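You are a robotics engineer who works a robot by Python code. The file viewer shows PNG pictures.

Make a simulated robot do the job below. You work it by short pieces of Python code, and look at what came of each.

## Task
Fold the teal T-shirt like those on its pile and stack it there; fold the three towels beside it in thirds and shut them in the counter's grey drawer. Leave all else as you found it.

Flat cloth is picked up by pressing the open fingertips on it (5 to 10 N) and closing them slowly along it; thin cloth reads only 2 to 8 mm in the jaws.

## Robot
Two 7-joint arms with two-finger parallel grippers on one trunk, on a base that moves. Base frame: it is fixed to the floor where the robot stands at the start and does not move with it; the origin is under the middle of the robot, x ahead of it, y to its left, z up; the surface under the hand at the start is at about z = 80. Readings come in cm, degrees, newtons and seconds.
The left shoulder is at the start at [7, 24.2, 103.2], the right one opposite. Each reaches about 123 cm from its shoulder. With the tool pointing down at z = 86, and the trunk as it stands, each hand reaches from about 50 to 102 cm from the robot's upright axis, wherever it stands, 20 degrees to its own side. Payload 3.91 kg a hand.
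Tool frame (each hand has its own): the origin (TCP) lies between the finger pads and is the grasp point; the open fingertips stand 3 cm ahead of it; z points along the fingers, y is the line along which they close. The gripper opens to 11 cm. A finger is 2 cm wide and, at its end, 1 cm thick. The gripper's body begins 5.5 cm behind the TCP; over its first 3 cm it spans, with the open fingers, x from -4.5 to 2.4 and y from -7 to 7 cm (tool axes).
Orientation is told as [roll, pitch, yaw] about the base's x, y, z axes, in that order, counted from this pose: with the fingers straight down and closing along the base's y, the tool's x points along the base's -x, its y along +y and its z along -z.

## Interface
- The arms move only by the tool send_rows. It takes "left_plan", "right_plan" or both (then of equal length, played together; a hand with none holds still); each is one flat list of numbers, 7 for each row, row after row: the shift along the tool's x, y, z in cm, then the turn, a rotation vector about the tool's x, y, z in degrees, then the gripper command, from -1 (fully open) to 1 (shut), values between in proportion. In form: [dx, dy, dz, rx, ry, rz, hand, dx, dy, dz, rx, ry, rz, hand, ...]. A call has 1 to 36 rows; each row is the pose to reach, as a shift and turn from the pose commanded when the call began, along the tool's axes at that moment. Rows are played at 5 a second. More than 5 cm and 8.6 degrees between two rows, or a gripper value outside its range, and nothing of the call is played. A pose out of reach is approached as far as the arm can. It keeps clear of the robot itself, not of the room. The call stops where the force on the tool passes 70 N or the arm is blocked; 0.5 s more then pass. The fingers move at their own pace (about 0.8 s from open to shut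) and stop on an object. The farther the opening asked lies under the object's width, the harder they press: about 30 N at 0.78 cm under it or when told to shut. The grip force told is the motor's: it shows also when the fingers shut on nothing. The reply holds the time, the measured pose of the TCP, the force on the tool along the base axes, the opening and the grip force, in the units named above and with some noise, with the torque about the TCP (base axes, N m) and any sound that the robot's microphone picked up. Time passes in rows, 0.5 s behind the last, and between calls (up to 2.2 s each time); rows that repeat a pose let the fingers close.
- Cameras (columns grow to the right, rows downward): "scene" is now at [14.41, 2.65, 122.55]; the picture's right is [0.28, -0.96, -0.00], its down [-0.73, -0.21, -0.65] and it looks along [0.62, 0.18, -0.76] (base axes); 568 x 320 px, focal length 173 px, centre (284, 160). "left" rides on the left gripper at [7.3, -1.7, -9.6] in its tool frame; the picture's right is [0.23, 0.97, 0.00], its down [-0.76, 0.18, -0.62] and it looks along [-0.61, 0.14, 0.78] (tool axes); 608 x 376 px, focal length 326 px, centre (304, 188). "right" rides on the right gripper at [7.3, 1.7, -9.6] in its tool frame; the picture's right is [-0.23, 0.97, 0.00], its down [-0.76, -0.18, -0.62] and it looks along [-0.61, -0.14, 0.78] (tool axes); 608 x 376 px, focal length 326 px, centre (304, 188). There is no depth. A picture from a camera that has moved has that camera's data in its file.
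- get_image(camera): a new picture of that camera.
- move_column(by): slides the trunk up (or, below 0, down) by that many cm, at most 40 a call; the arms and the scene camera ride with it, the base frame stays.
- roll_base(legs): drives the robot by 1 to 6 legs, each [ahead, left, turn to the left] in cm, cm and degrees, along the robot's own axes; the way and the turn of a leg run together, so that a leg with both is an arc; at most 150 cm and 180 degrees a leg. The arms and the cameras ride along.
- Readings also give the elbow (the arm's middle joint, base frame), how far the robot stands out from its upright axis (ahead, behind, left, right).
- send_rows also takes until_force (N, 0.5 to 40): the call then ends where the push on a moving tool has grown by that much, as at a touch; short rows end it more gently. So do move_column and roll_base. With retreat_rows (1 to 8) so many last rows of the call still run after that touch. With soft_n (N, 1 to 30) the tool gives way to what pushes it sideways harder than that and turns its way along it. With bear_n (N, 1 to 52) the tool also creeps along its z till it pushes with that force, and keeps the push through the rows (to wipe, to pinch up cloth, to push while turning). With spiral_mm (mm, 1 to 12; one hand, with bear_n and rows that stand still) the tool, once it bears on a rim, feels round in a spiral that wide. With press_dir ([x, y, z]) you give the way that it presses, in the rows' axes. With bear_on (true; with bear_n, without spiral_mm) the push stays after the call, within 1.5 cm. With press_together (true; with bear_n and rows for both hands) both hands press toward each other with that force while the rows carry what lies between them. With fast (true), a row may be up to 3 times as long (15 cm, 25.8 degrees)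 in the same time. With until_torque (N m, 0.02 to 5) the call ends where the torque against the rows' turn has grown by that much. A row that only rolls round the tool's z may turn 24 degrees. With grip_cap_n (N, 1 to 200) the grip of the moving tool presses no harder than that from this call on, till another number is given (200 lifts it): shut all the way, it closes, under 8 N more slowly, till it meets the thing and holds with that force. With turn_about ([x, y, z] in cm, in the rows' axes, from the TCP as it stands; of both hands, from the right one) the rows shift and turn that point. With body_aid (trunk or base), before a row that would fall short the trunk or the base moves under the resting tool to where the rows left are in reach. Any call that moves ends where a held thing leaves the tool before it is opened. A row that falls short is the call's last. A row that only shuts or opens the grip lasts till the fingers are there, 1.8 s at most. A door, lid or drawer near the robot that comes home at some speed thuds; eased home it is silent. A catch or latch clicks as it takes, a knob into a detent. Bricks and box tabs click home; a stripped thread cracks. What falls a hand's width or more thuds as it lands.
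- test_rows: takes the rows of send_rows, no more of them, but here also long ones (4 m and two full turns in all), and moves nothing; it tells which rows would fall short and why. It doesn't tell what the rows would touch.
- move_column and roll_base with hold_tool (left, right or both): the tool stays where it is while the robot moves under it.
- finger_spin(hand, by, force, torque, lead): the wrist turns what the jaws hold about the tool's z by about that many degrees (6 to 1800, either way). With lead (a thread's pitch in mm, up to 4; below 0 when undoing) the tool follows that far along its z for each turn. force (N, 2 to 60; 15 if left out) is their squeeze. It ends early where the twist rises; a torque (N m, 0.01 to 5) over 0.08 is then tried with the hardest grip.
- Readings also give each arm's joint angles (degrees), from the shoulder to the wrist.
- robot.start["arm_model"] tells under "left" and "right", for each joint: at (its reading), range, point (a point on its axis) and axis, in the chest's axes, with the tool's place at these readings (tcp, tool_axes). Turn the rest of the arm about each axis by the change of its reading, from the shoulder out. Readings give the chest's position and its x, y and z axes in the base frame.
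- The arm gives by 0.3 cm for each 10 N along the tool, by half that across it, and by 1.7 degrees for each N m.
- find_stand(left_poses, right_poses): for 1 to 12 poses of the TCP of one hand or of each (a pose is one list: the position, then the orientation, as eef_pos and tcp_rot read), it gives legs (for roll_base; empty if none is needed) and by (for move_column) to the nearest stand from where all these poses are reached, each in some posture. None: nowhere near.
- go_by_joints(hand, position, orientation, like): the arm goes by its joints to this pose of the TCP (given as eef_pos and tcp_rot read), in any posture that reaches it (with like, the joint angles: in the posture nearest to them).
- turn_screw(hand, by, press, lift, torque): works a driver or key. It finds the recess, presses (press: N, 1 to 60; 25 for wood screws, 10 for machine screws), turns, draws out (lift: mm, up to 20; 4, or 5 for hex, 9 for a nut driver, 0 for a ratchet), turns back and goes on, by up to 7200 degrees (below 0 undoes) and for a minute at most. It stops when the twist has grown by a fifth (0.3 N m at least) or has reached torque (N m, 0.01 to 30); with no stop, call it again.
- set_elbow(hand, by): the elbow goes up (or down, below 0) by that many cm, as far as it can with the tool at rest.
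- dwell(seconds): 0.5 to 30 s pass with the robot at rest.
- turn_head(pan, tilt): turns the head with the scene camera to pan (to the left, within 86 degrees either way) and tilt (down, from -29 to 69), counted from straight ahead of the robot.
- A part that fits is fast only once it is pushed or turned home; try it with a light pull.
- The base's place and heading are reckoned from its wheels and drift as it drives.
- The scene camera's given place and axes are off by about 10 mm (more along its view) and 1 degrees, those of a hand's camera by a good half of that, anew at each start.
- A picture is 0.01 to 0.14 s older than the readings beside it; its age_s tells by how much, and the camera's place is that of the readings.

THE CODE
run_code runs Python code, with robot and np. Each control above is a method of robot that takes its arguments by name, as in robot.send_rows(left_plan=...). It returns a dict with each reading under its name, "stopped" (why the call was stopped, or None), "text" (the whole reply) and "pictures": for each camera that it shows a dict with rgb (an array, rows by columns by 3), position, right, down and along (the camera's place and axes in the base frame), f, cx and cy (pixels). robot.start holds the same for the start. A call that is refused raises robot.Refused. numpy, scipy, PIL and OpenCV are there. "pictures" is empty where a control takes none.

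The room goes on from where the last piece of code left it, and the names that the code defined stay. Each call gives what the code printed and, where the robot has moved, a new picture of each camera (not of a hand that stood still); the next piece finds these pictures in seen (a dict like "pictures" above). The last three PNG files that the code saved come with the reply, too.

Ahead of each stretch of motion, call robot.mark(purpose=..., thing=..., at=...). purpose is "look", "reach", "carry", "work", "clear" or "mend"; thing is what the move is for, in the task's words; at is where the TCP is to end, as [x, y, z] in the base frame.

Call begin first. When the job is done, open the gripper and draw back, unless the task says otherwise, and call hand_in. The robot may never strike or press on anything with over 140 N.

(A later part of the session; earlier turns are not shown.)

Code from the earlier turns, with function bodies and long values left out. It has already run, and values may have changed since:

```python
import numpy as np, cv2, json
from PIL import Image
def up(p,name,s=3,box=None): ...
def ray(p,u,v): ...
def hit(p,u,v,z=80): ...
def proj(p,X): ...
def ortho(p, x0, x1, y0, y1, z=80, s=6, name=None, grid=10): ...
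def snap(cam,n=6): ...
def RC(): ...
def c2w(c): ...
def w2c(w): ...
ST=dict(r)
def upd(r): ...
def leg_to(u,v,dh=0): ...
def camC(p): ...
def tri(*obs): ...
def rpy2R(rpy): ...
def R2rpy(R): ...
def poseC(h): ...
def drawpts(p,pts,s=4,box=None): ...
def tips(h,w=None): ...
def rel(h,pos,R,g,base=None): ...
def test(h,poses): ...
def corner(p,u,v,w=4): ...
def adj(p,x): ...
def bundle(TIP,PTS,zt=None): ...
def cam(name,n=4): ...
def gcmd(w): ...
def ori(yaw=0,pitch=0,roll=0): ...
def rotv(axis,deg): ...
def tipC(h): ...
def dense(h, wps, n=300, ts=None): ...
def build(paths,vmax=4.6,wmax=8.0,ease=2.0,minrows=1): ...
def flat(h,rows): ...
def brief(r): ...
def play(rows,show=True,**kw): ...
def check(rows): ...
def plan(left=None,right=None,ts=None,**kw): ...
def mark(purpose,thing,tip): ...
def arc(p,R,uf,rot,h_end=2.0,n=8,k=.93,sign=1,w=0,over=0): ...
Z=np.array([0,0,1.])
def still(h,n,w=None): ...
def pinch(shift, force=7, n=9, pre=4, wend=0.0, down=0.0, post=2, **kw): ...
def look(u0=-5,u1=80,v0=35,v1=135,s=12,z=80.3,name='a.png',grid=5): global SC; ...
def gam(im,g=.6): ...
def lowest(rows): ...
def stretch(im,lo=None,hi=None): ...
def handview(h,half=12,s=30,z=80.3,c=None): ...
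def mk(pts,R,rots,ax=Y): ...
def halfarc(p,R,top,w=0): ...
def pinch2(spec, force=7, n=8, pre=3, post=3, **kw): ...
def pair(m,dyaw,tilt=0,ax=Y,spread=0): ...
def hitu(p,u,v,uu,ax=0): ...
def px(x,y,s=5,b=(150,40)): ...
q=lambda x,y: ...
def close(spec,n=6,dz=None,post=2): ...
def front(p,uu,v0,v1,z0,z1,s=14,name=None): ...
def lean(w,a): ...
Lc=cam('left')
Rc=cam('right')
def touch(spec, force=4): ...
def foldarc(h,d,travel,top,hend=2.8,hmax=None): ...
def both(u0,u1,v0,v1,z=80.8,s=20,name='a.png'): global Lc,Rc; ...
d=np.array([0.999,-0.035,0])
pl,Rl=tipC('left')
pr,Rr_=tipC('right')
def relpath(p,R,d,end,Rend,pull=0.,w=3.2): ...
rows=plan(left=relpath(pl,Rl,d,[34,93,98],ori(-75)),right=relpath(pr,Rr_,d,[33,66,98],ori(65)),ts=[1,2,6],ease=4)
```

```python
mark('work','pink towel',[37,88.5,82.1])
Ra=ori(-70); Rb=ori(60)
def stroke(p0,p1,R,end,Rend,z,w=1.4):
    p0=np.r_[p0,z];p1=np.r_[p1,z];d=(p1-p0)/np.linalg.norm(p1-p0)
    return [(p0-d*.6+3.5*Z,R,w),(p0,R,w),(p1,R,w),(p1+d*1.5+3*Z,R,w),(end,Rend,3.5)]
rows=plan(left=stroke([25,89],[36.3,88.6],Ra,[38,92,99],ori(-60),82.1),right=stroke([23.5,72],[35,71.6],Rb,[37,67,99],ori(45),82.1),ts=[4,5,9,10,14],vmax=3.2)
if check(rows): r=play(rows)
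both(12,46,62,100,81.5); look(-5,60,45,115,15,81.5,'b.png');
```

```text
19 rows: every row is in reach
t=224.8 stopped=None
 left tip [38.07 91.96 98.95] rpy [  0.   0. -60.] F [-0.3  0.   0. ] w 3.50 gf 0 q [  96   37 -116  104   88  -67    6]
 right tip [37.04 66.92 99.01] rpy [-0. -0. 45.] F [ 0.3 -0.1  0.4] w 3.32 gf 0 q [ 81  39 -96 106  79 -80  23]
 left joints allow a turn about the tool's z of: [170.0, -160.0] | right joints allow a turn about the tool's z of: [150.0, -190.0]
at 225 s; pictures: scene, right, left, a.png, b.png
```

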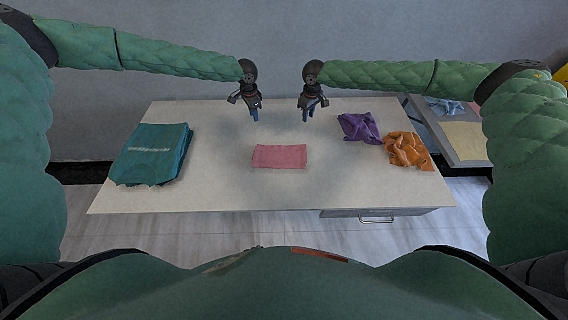

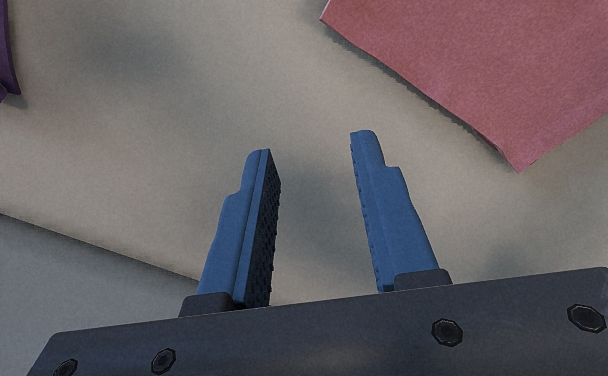

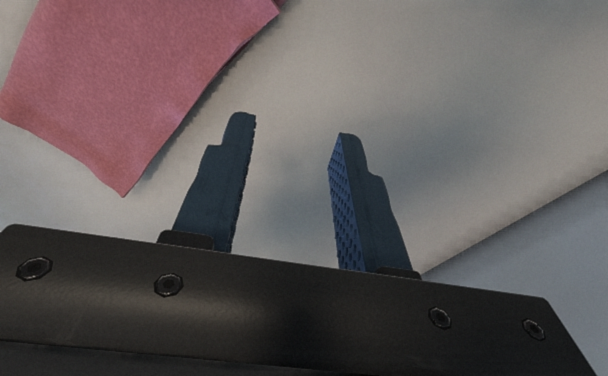

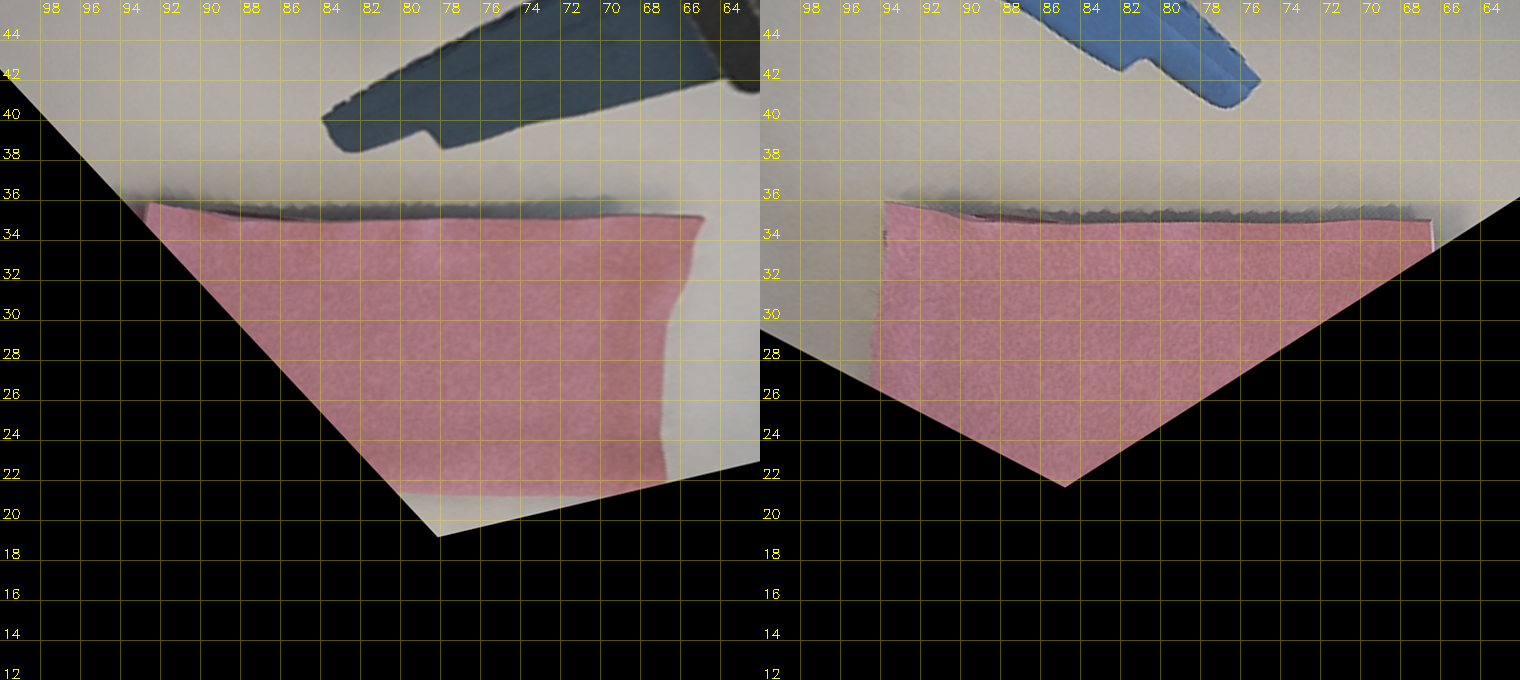

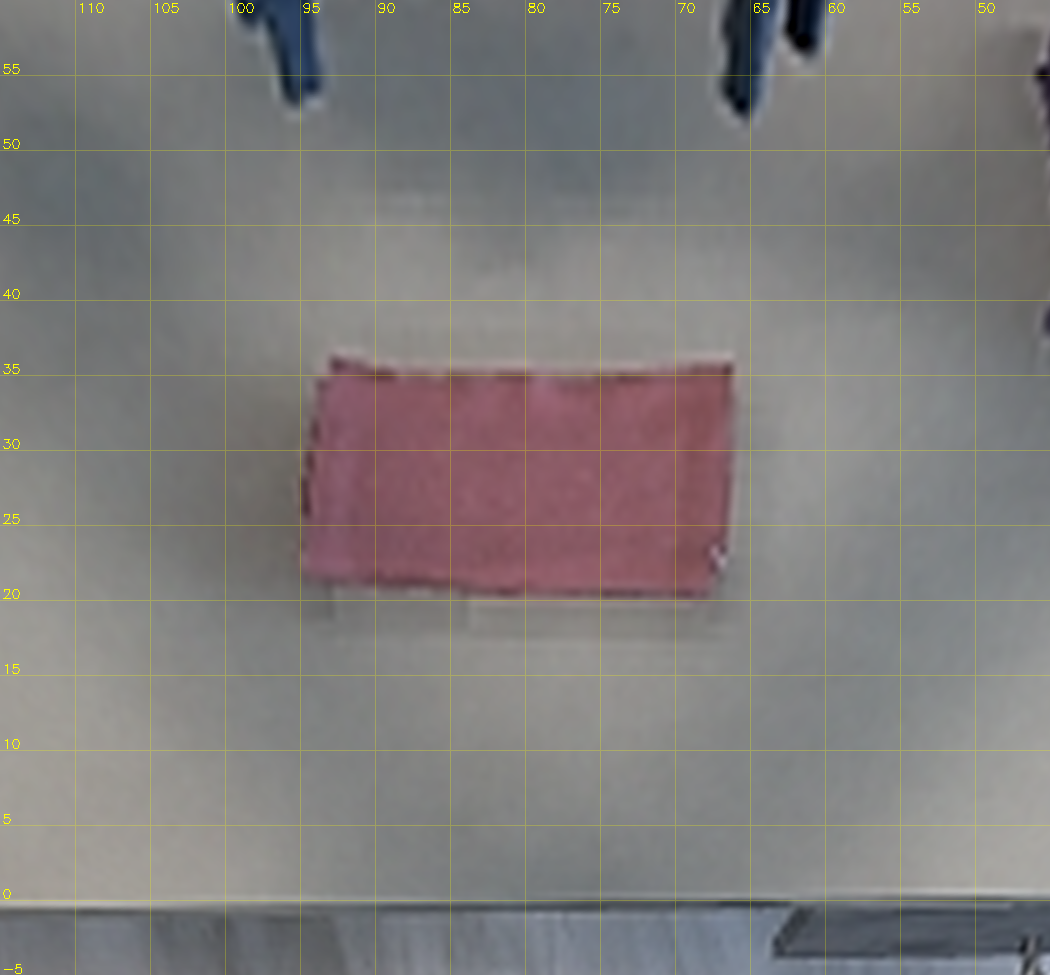

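```python
mark('reach','purple towel',[38,53,99])
r=upd(robot.roll_base(legs=[leg_to(-36,39)])); brief(r)
both(30,68,16,52,81,21); LV2,RV2=Lc,Rc; look(10,70,-5,70,17,81,'b.png');
```

```text
t=228.1 stopped=None
 left tip [39.03 51.85 99.03] rpy [  0.   0. -60.] F [-0.1 -0.1 -0.1] w 3.50 gf 0 q [  96   37 -116  104   89  -67    6]
 right tip [38.06 26.82 98.94] rpy [-0. -0. 45.] F [ 0.3 -0.   0.2] w 3.32 gf 0 q [ 81  39 -96 106  79 -80  23]
at 228 s; pictures: scene, right, left, a.png, b.png
```

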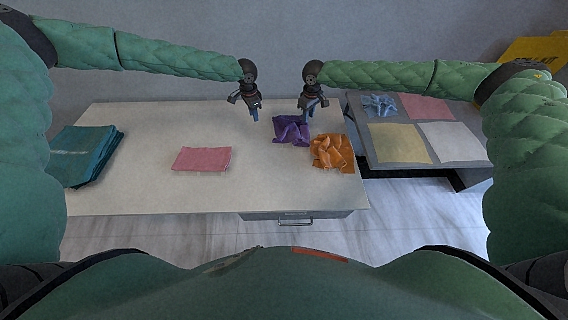

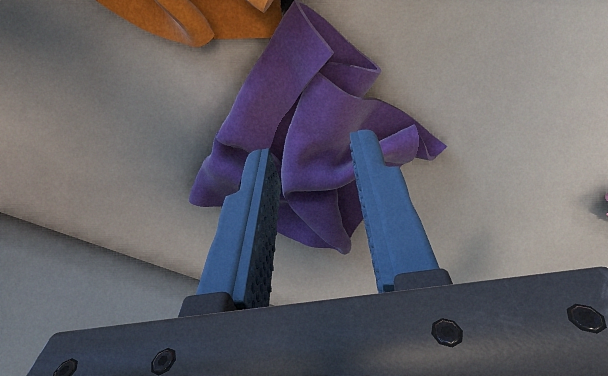

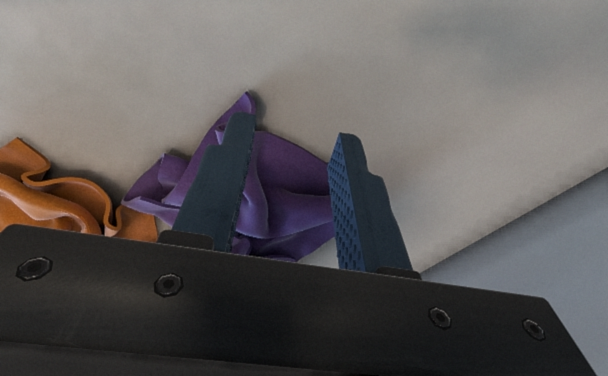

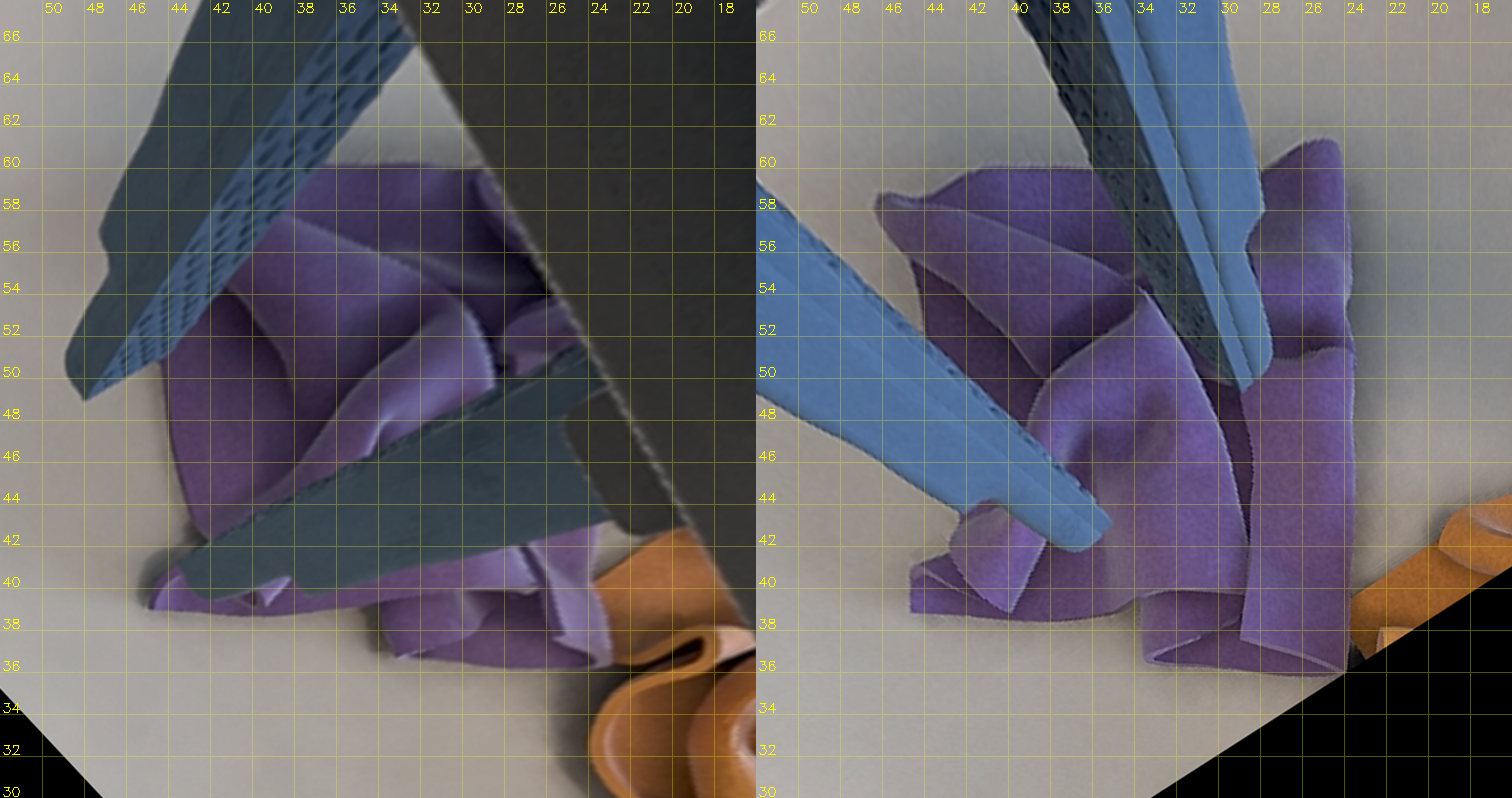

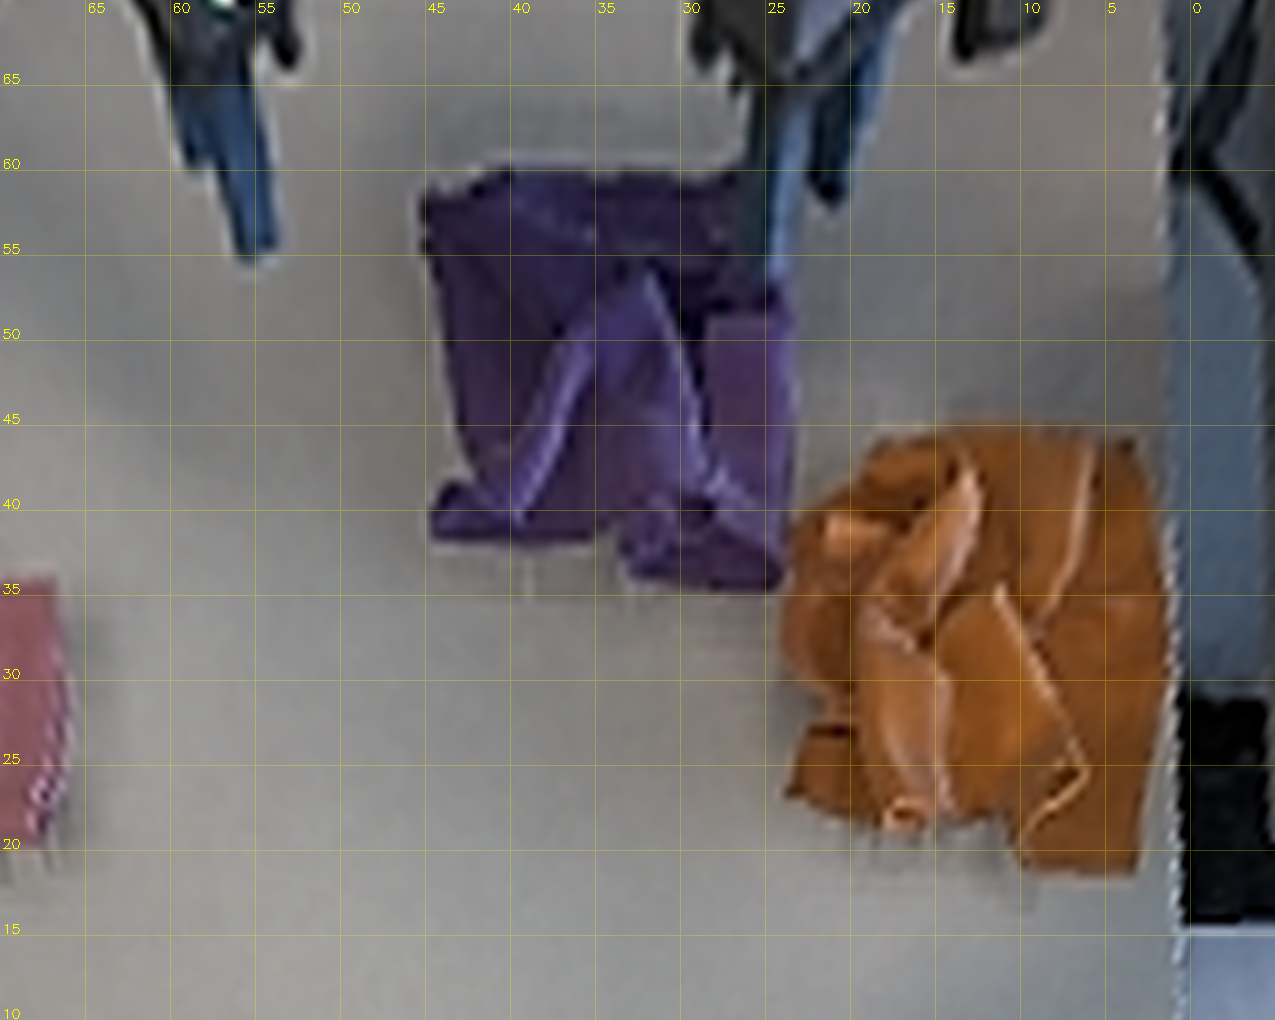

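```python
print('P1',tri((Lc,248,91),(Rc,447,146)))
g1=np.array([39.9,43.6,80.15]); g2=np.array([56.5,44.0,80.15]); RL=ori(-115); RR=ori(-85)
mark('reach','purple towel',g2)
rows=plan(left=[([54,47,95],ori(-100),5.5),(g2+7*Z,RL,5.5)],right=[([37,38,95],ori(-50),5),(g1+7*Z,RR,5)],ts=[3,4])
check(rows)
check({'left':[(g2+7*Z,RL,5.5),(g2,RL,5.5)],'right':[(g1+7*Z,RR,5),(g1,RR,5)]})
```

```text
P1 (array([39.01, 44.89, 80.58]), [0.11, 0.11])
19 rows: every row is in reach
2 rows: every row is in reach
at 228 s; pictures: scene
```

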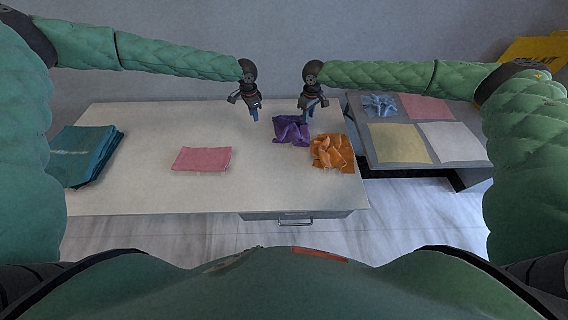

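```python
r=play(rows)
Lc=cam('left');Rc=cam('right')
Image.fromarray(gam(np.hstack([handview('left',half=8,s=45,z=80.4),handview('right',half=8,s=45,z=80.4)]),.65)).save('a.png')
Image.fromarray(gam(np.hstack([cv2.resize(p['rgb'][20:260,180:440],None,fx=3,fy=3,interpolation=cv2.INTER_CUBIC) for p in(Lc,Rc)]),.65)).save('b.png')
```

```text
t=233.0 stopped=None
 left tip [56.58 44.02 87.19] rpy [   0.    0. -115.] F [-0.3  0.   0.5] w 5.40 gf 0 q [  83   18 -112   67   93  -65  -66]
 right tip [39.92 43.6  87.12] rpy [  0.  -0. -85.] F [ 0.4 -0.3  0.4] w 5.02 gf 0 q [ 67  21 -90  90  68 -82 156]
 left joints allow a turn about the tool's z of: [100.0, -240.0] | right joints allow a turn about the tool's z of: [20.0, -330.0]
at 233 s; pictures: scene, right, left, a.png, b.png
```

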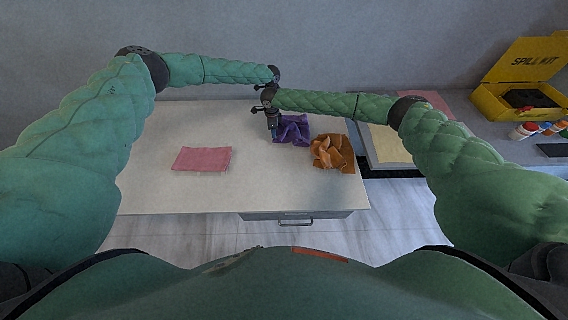

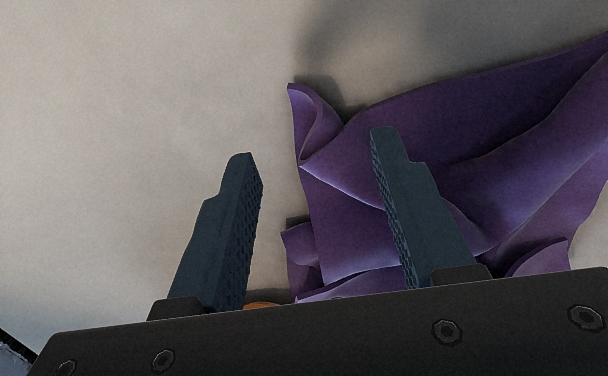

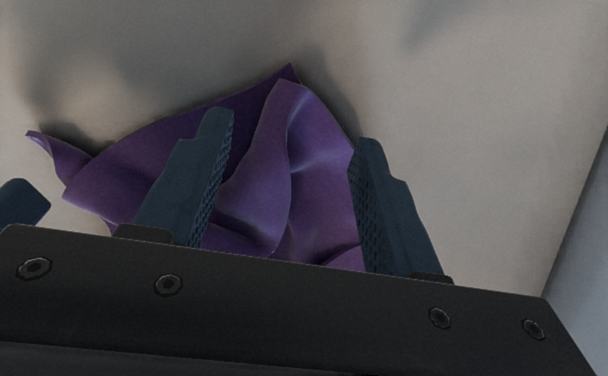

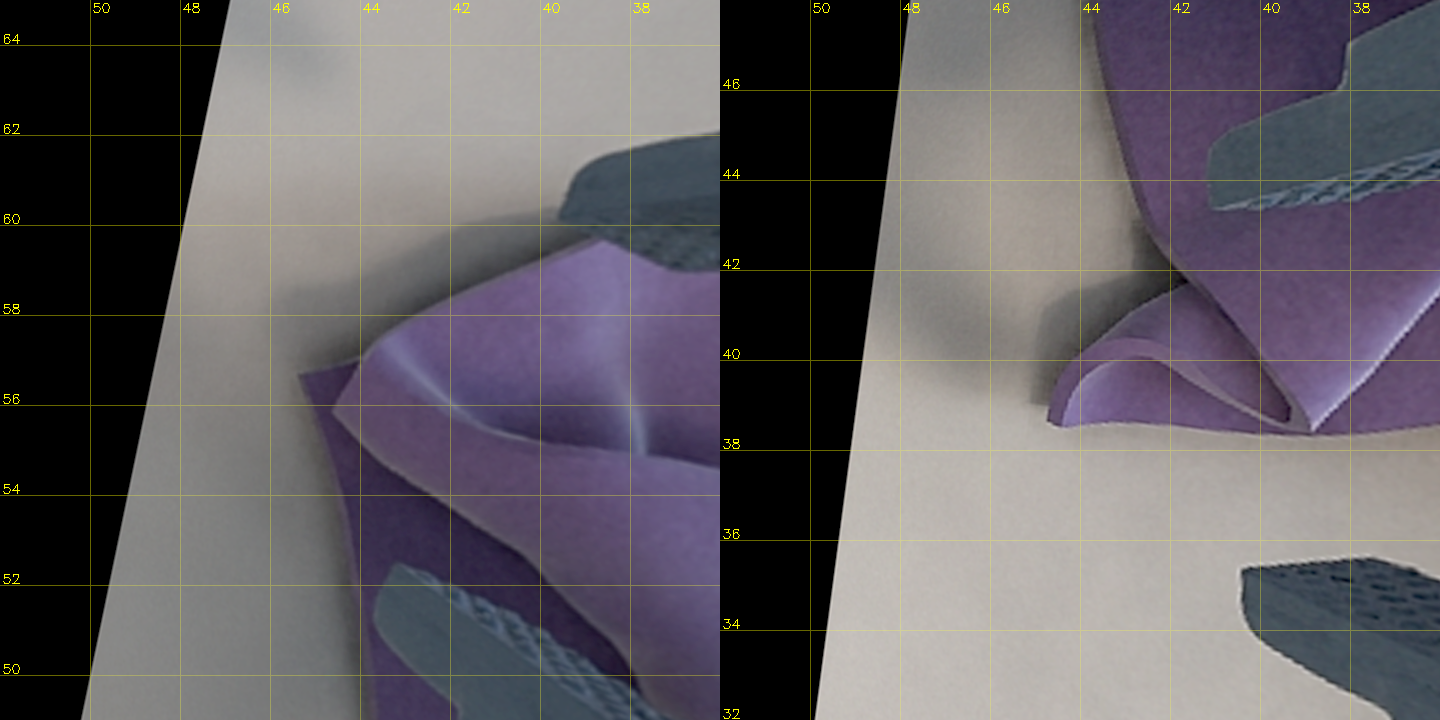

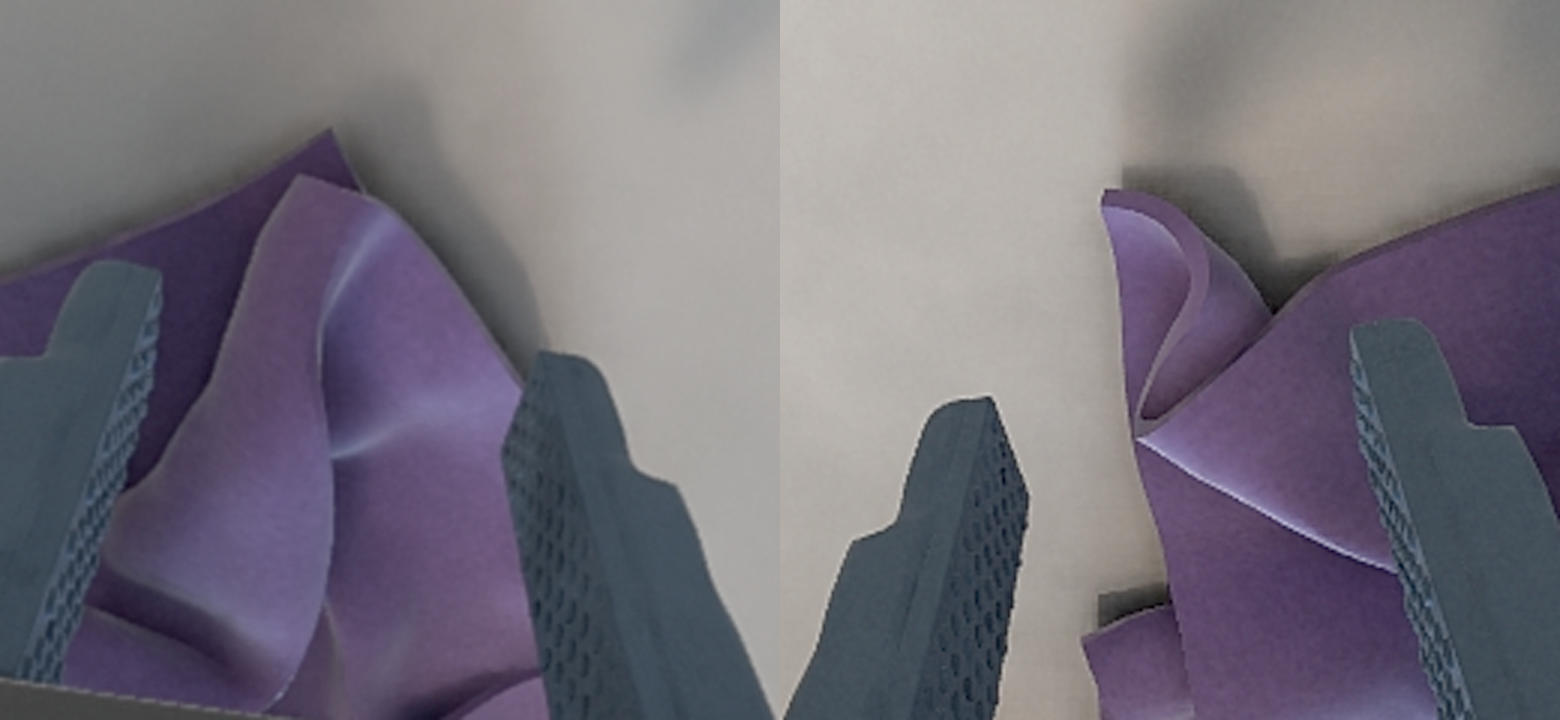

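```python
g1=np.array([39.55,43.7,80.12]); RR=ori(-88)
rows=plan(right=[(g1+2.5*Z,RR,4.2),(g1,RR,4.2)],vmax=2.5)
r=play(rows)
r=close({'right':0},n=3,post=1)
```

```text
t=234.5 stopped=None
 left tip [56.55 44.01 87.19] rpy [   0.    0. -115.] F [-0.   0.1  0.3] w 5.40 gf 0 q [  83   18 -112   67   93  -65  -66]
 right tip [39.58 43.68 80.07] rpy [ -0.  -0. -88.] F [ 0.1 -0.1  0.1] w 4.22 gf 0 q [ 63  20 -91  85  65 -78 157]
 right joints allow a turn about the tool's z of: [20.0, -330.0]
t=240.8 stopped=None
 left tip [56.56 44.03 87.18] rpy [   0.    0. -115.] F [0.2 0.1 0.1] w 5.40 gf 0 q [  83   18 -112   67   93  -65  -66]
 right tip [39.6  43.75 80.11] rpy [ -0.  -0. -88.] F [-0.  -0.2  0.4] w 0.86 gf 16 q [ 63  20 -91  85  65 -78 157]
 right joints allow a turn about the tool's z of: [20.0, -330.0]
at 241 s; pictures: scene, right
```

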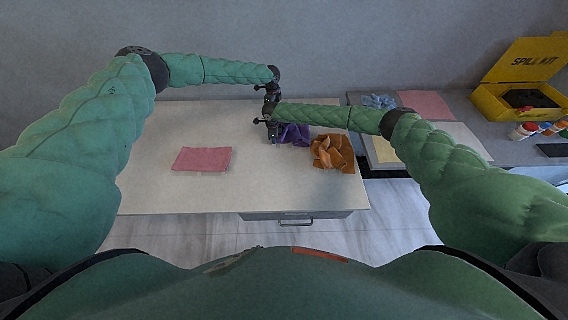

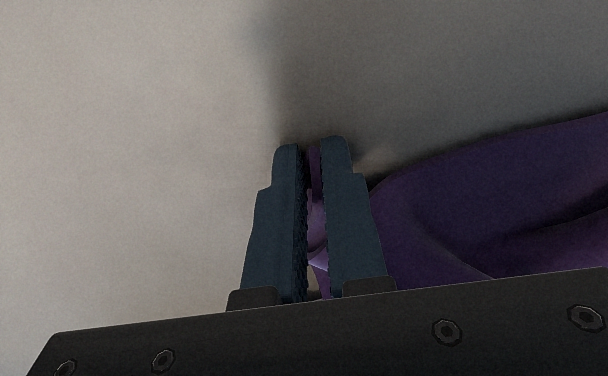

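```python
mark('work','purple towel',[30,45,83])
rows=plan(right=[([36,44.3,83],ori(-75),0),([29.5,45,83],ori(-55),0)],left=[([55,43.8,87],ori(-105),4),([51,43.8,86],ori(-92),3.4)],vmax=3)
if ST['right_gripper_width']>.25 and check(rows):
    r=play(rows)
    Lc=cam('left');Rc=cam('right')
    Image.fromarray(gam(handview('left',half=10,s=45,z=80.4),.65)).save('a.png')
    Image.fromarray(gam(np.hstack([cv2.resize(p['rgb'][20:260,180:440],None,fx=3,fy=3,interpolation=cv2.INTER_CUBIC) for p in(Lc,Rc)]),.65)).save('b.png')
```

```text
7 rows: every row is in reach
t=242.7 stopped=None
 left tip [50.96 43.75 85.92] rpy [  0.  -0. -92.] F [0.2 0.1 0.3] w 3.50 gf 0 q [  84   21 -114   77   90  -63  -36]
 right tip [29.46 44.93 82.96] rpy [  0.   0. -55.] F [ 0.2 -0.3  0.2] w 0.84 gf 16 q [ 66  22 -97 100  64 -78 137]
 left joints allow a turn about the tool's z of: [130.0, -210.0] | right joints allow a turn about the tool's z of: [40.0, -310.0]
at 243 s; pictures: scene, right, left, a.png, b.png
```

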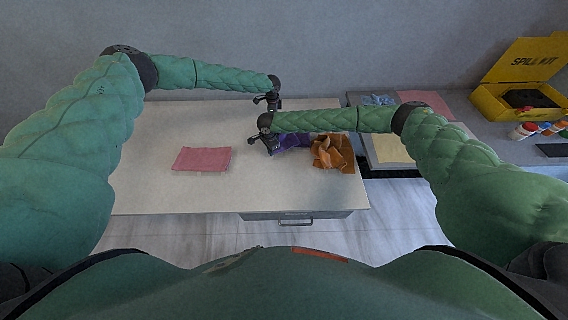

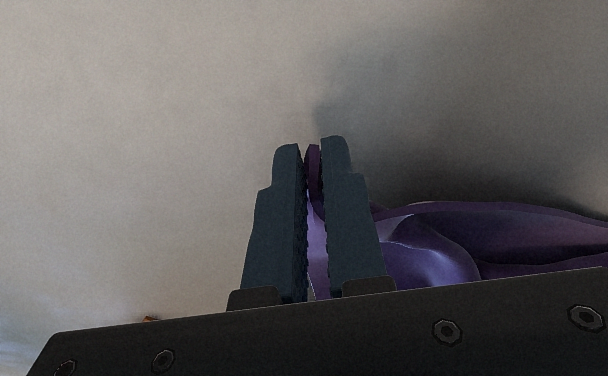

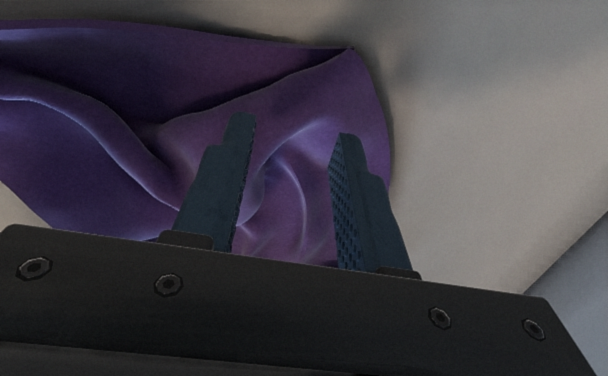

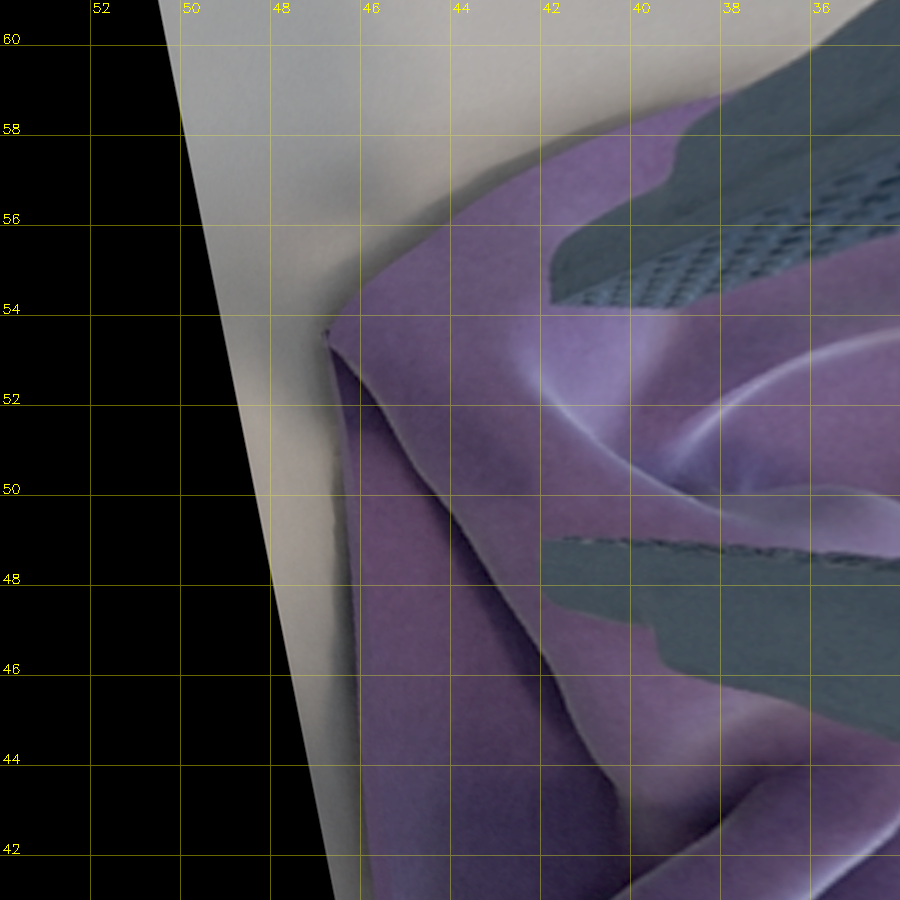

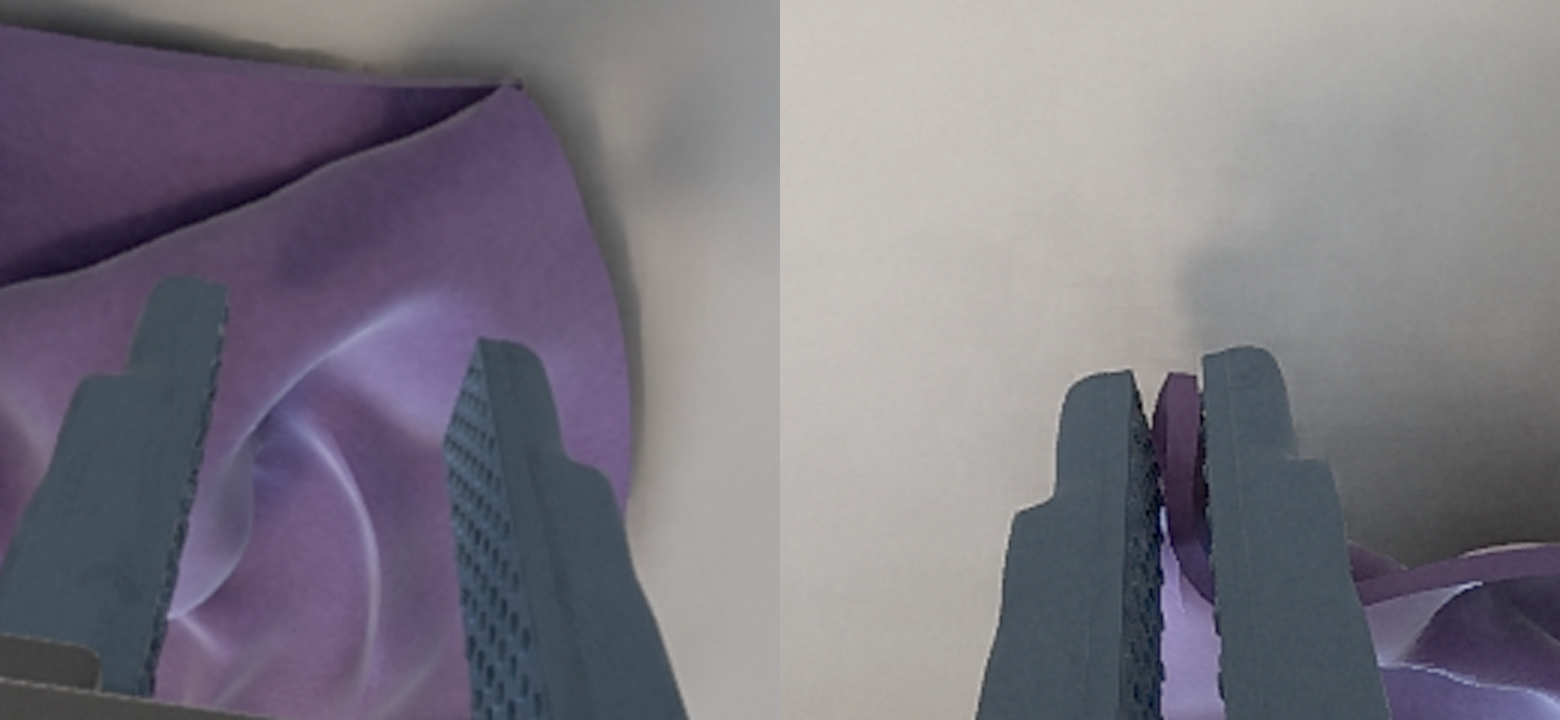

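```python
mark('reach','purple towel',[50.3,45.2,80.4])
RL=ori(-86)
rows=plan(left=[([45.6,45.0,83],RL,3.4),([45.6,45.0,81.1],RL,3.4),([50.3,45.25,80.9],RL,3.4)],ts=[2,3,5],vmax=2)
if check(rows):
    r=play(rows)
    Lc=cam('left')
    Image.fromarray(gam(handview('left',half=8,s=45,z=80.4),.65)).save('a.png')
    up(gam(Lc['rgb'],.65),'b.png',4,(180,20,440,260))
```

```text
9 rows: every row is in reach
t=245.3 stopped=None
 left tip [50.31 45.31 80.96] rpy [ -0.   0. -86.] F [-0.2  0.5  0.2] w 3.40 gf 0 q [  82   21 -116   74   89  -60  -30]
 right tip [29.48 44.97 82.96] rpy [  0.   0. -55.] F [ 0.1 -0.1  0.2] w 0.84 gf 16 q [ 66  22 -97 100  64 -78 137]
 left joints allow a turn about the tool's z of: [140.0, -200.0]
at 245 s; pictures: scene, left, a.png, b.png
```

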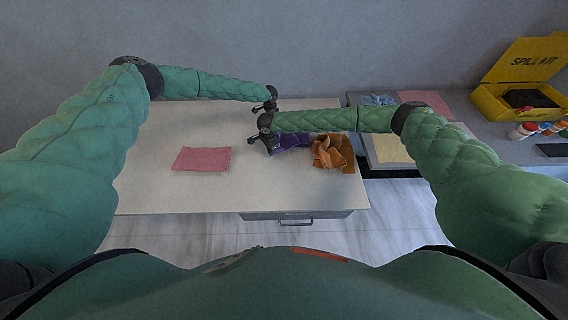

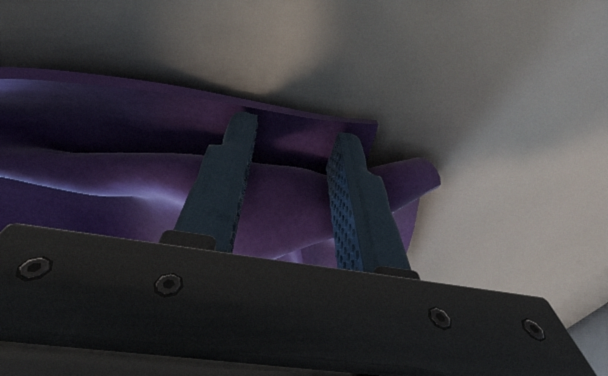

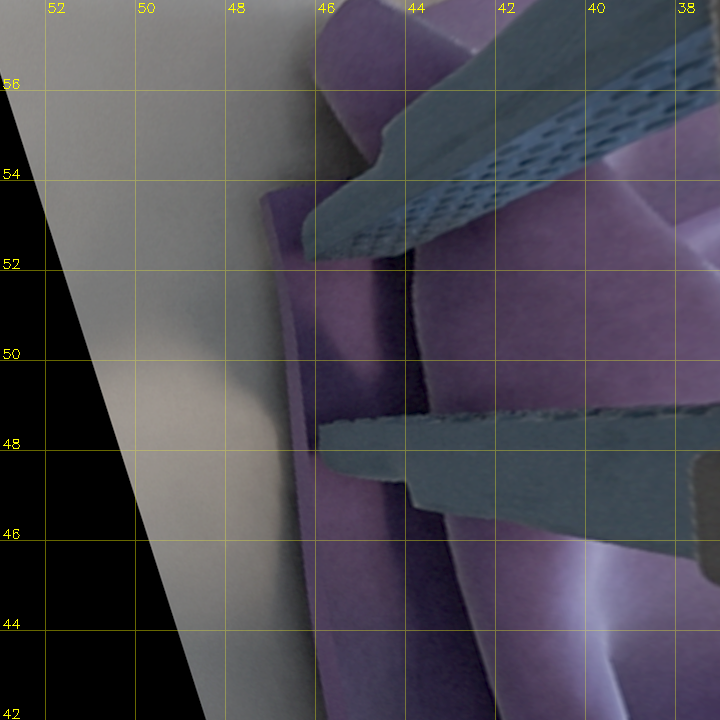

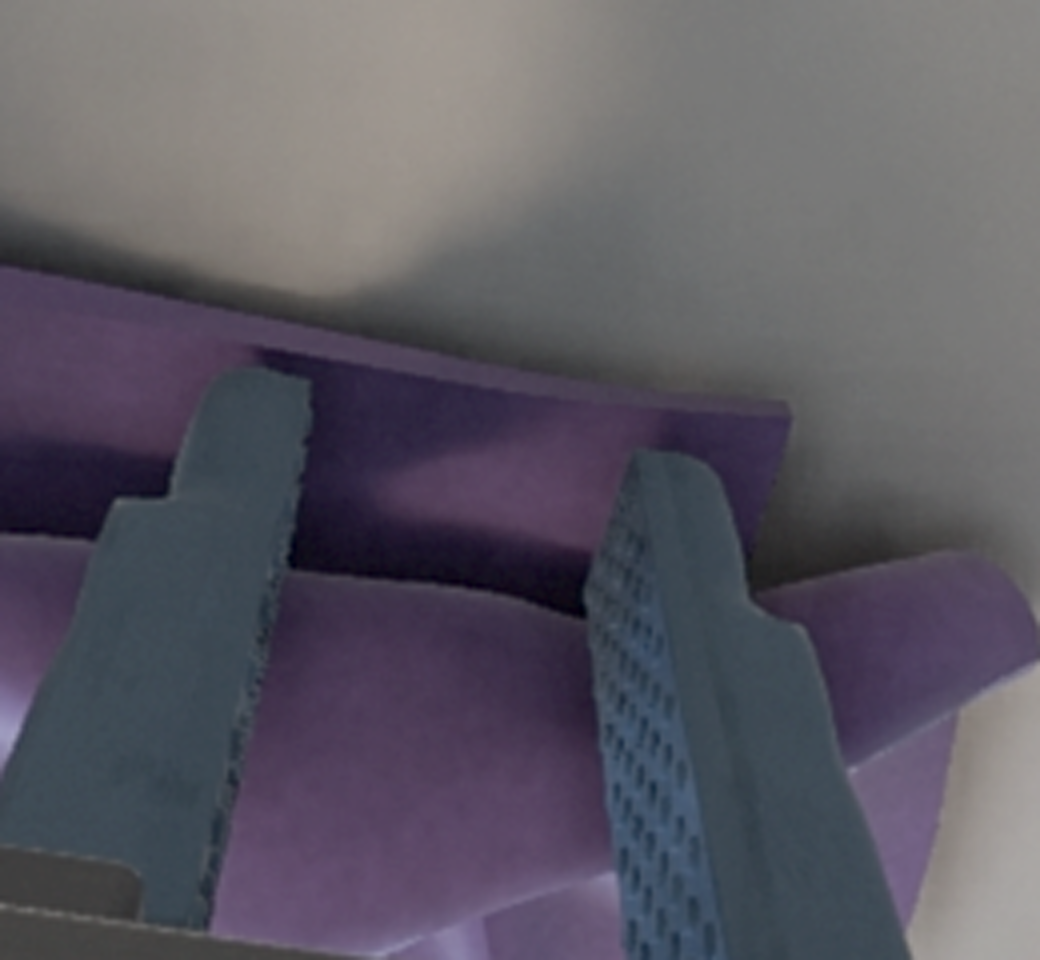

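```python
r=pinch2({'left':([50.5,45.55,80.4],3.4,-1)},force=7,n=5,pre=2,post=2)
up(gam(cam('left')['rgb'],.65),'b.png',4,(180,20,440,260))
```

```text
t=247.7 stopped=None
 left tip [49.17 45.45 80.42] rpy [ -0.  -0. -86.] F [1.6 0.  6.6] w 0.00 gf 23 q [  81   21 -116   76   88  -59  -29]
 right tip [29.48 44.97 82.96] rpy [  0.   0. -55.] F [0.4 0.2 0.2] w 0.84 gf 16 q [ 66  22 -97 100  64 -78 137]
 left joints allow a turn about the tool's z of: [140.0, -200.0]
at 248 s; pictures: scene, left, b.png
```

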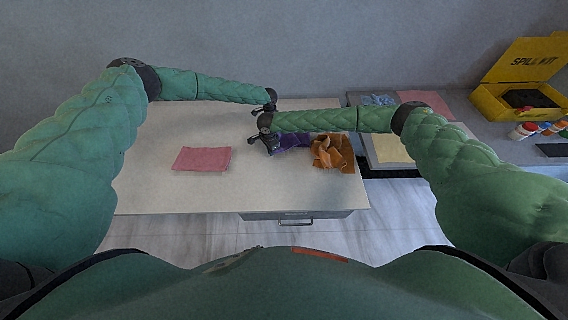

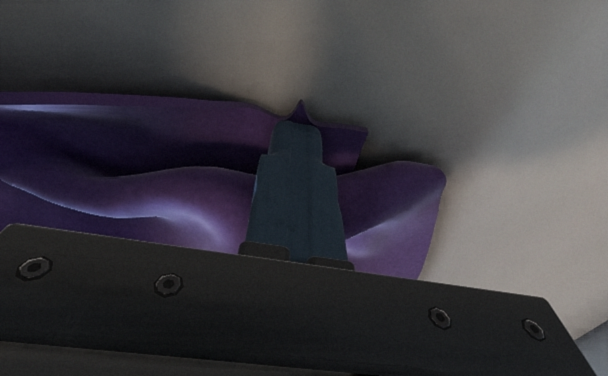

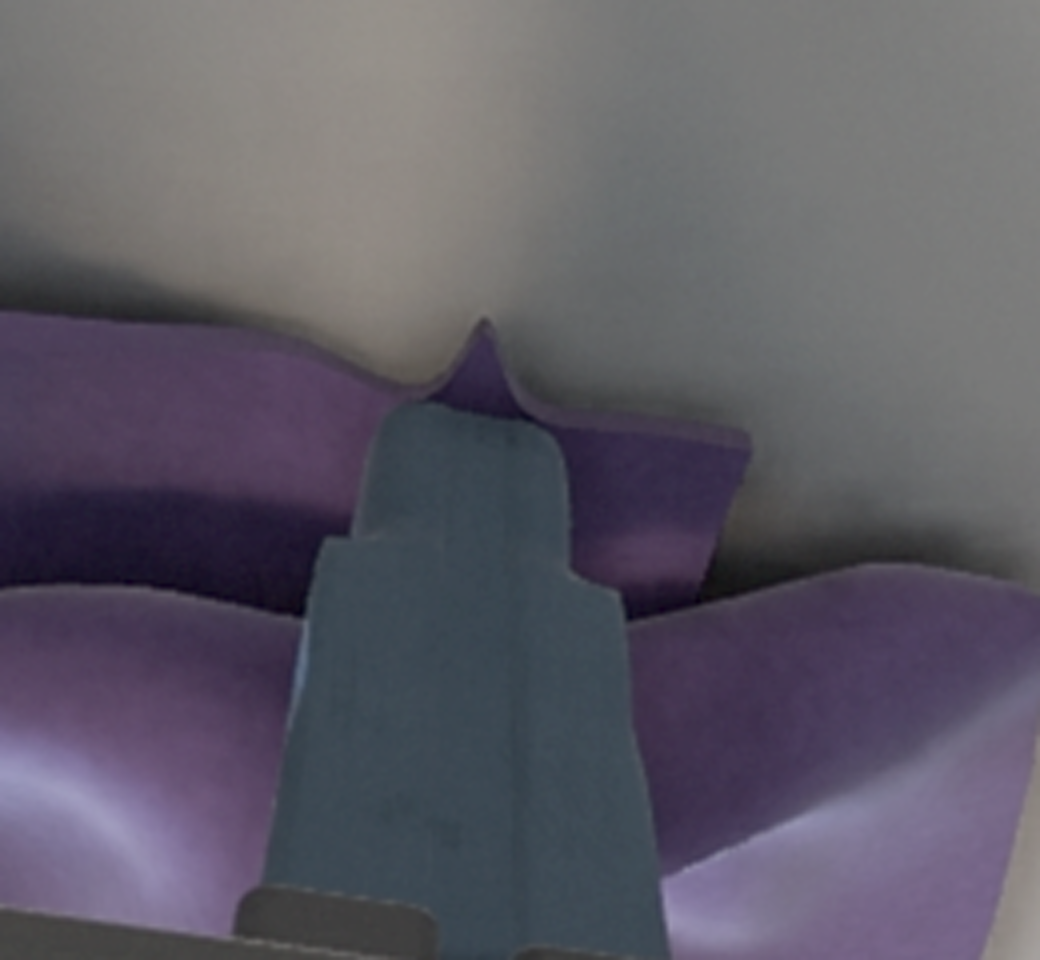

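```python
mark('mend','purple towel',[49.2,45.4,82.5])
p,R=tipC('left')
r=play({'left':[(p+1*Z,R,0),(p+2*Z,R,0)]})
up(gam(cam('left')['rgb'],.65),'b.png',4,(180,20,440,260)); Image.fromarray(gam(handview('left',half=8,s=45,z=80.4),.65)).save('a.png')
```

```text
t=248.6 stopped=None
 left tip [49.07 45.42 82.12] rpy [ -0.   0. -86.] F [-0.1  0.2  0.2] w 0.00 gf 22 q [  82   22 -115   78   88  -61  -28]
 right tip [29.46 44.98 82.98] rpy [  0.   0. -55.] F [ 0.2 -0.1  0.1] w 0.84 gf 16 q [ 66  22 -97 100  64 -78 137]
 left joints allow a turn about the tool's z of: [140.0, -200.0]
at 249 s; pictures: scene, left, b.png, a.png
```

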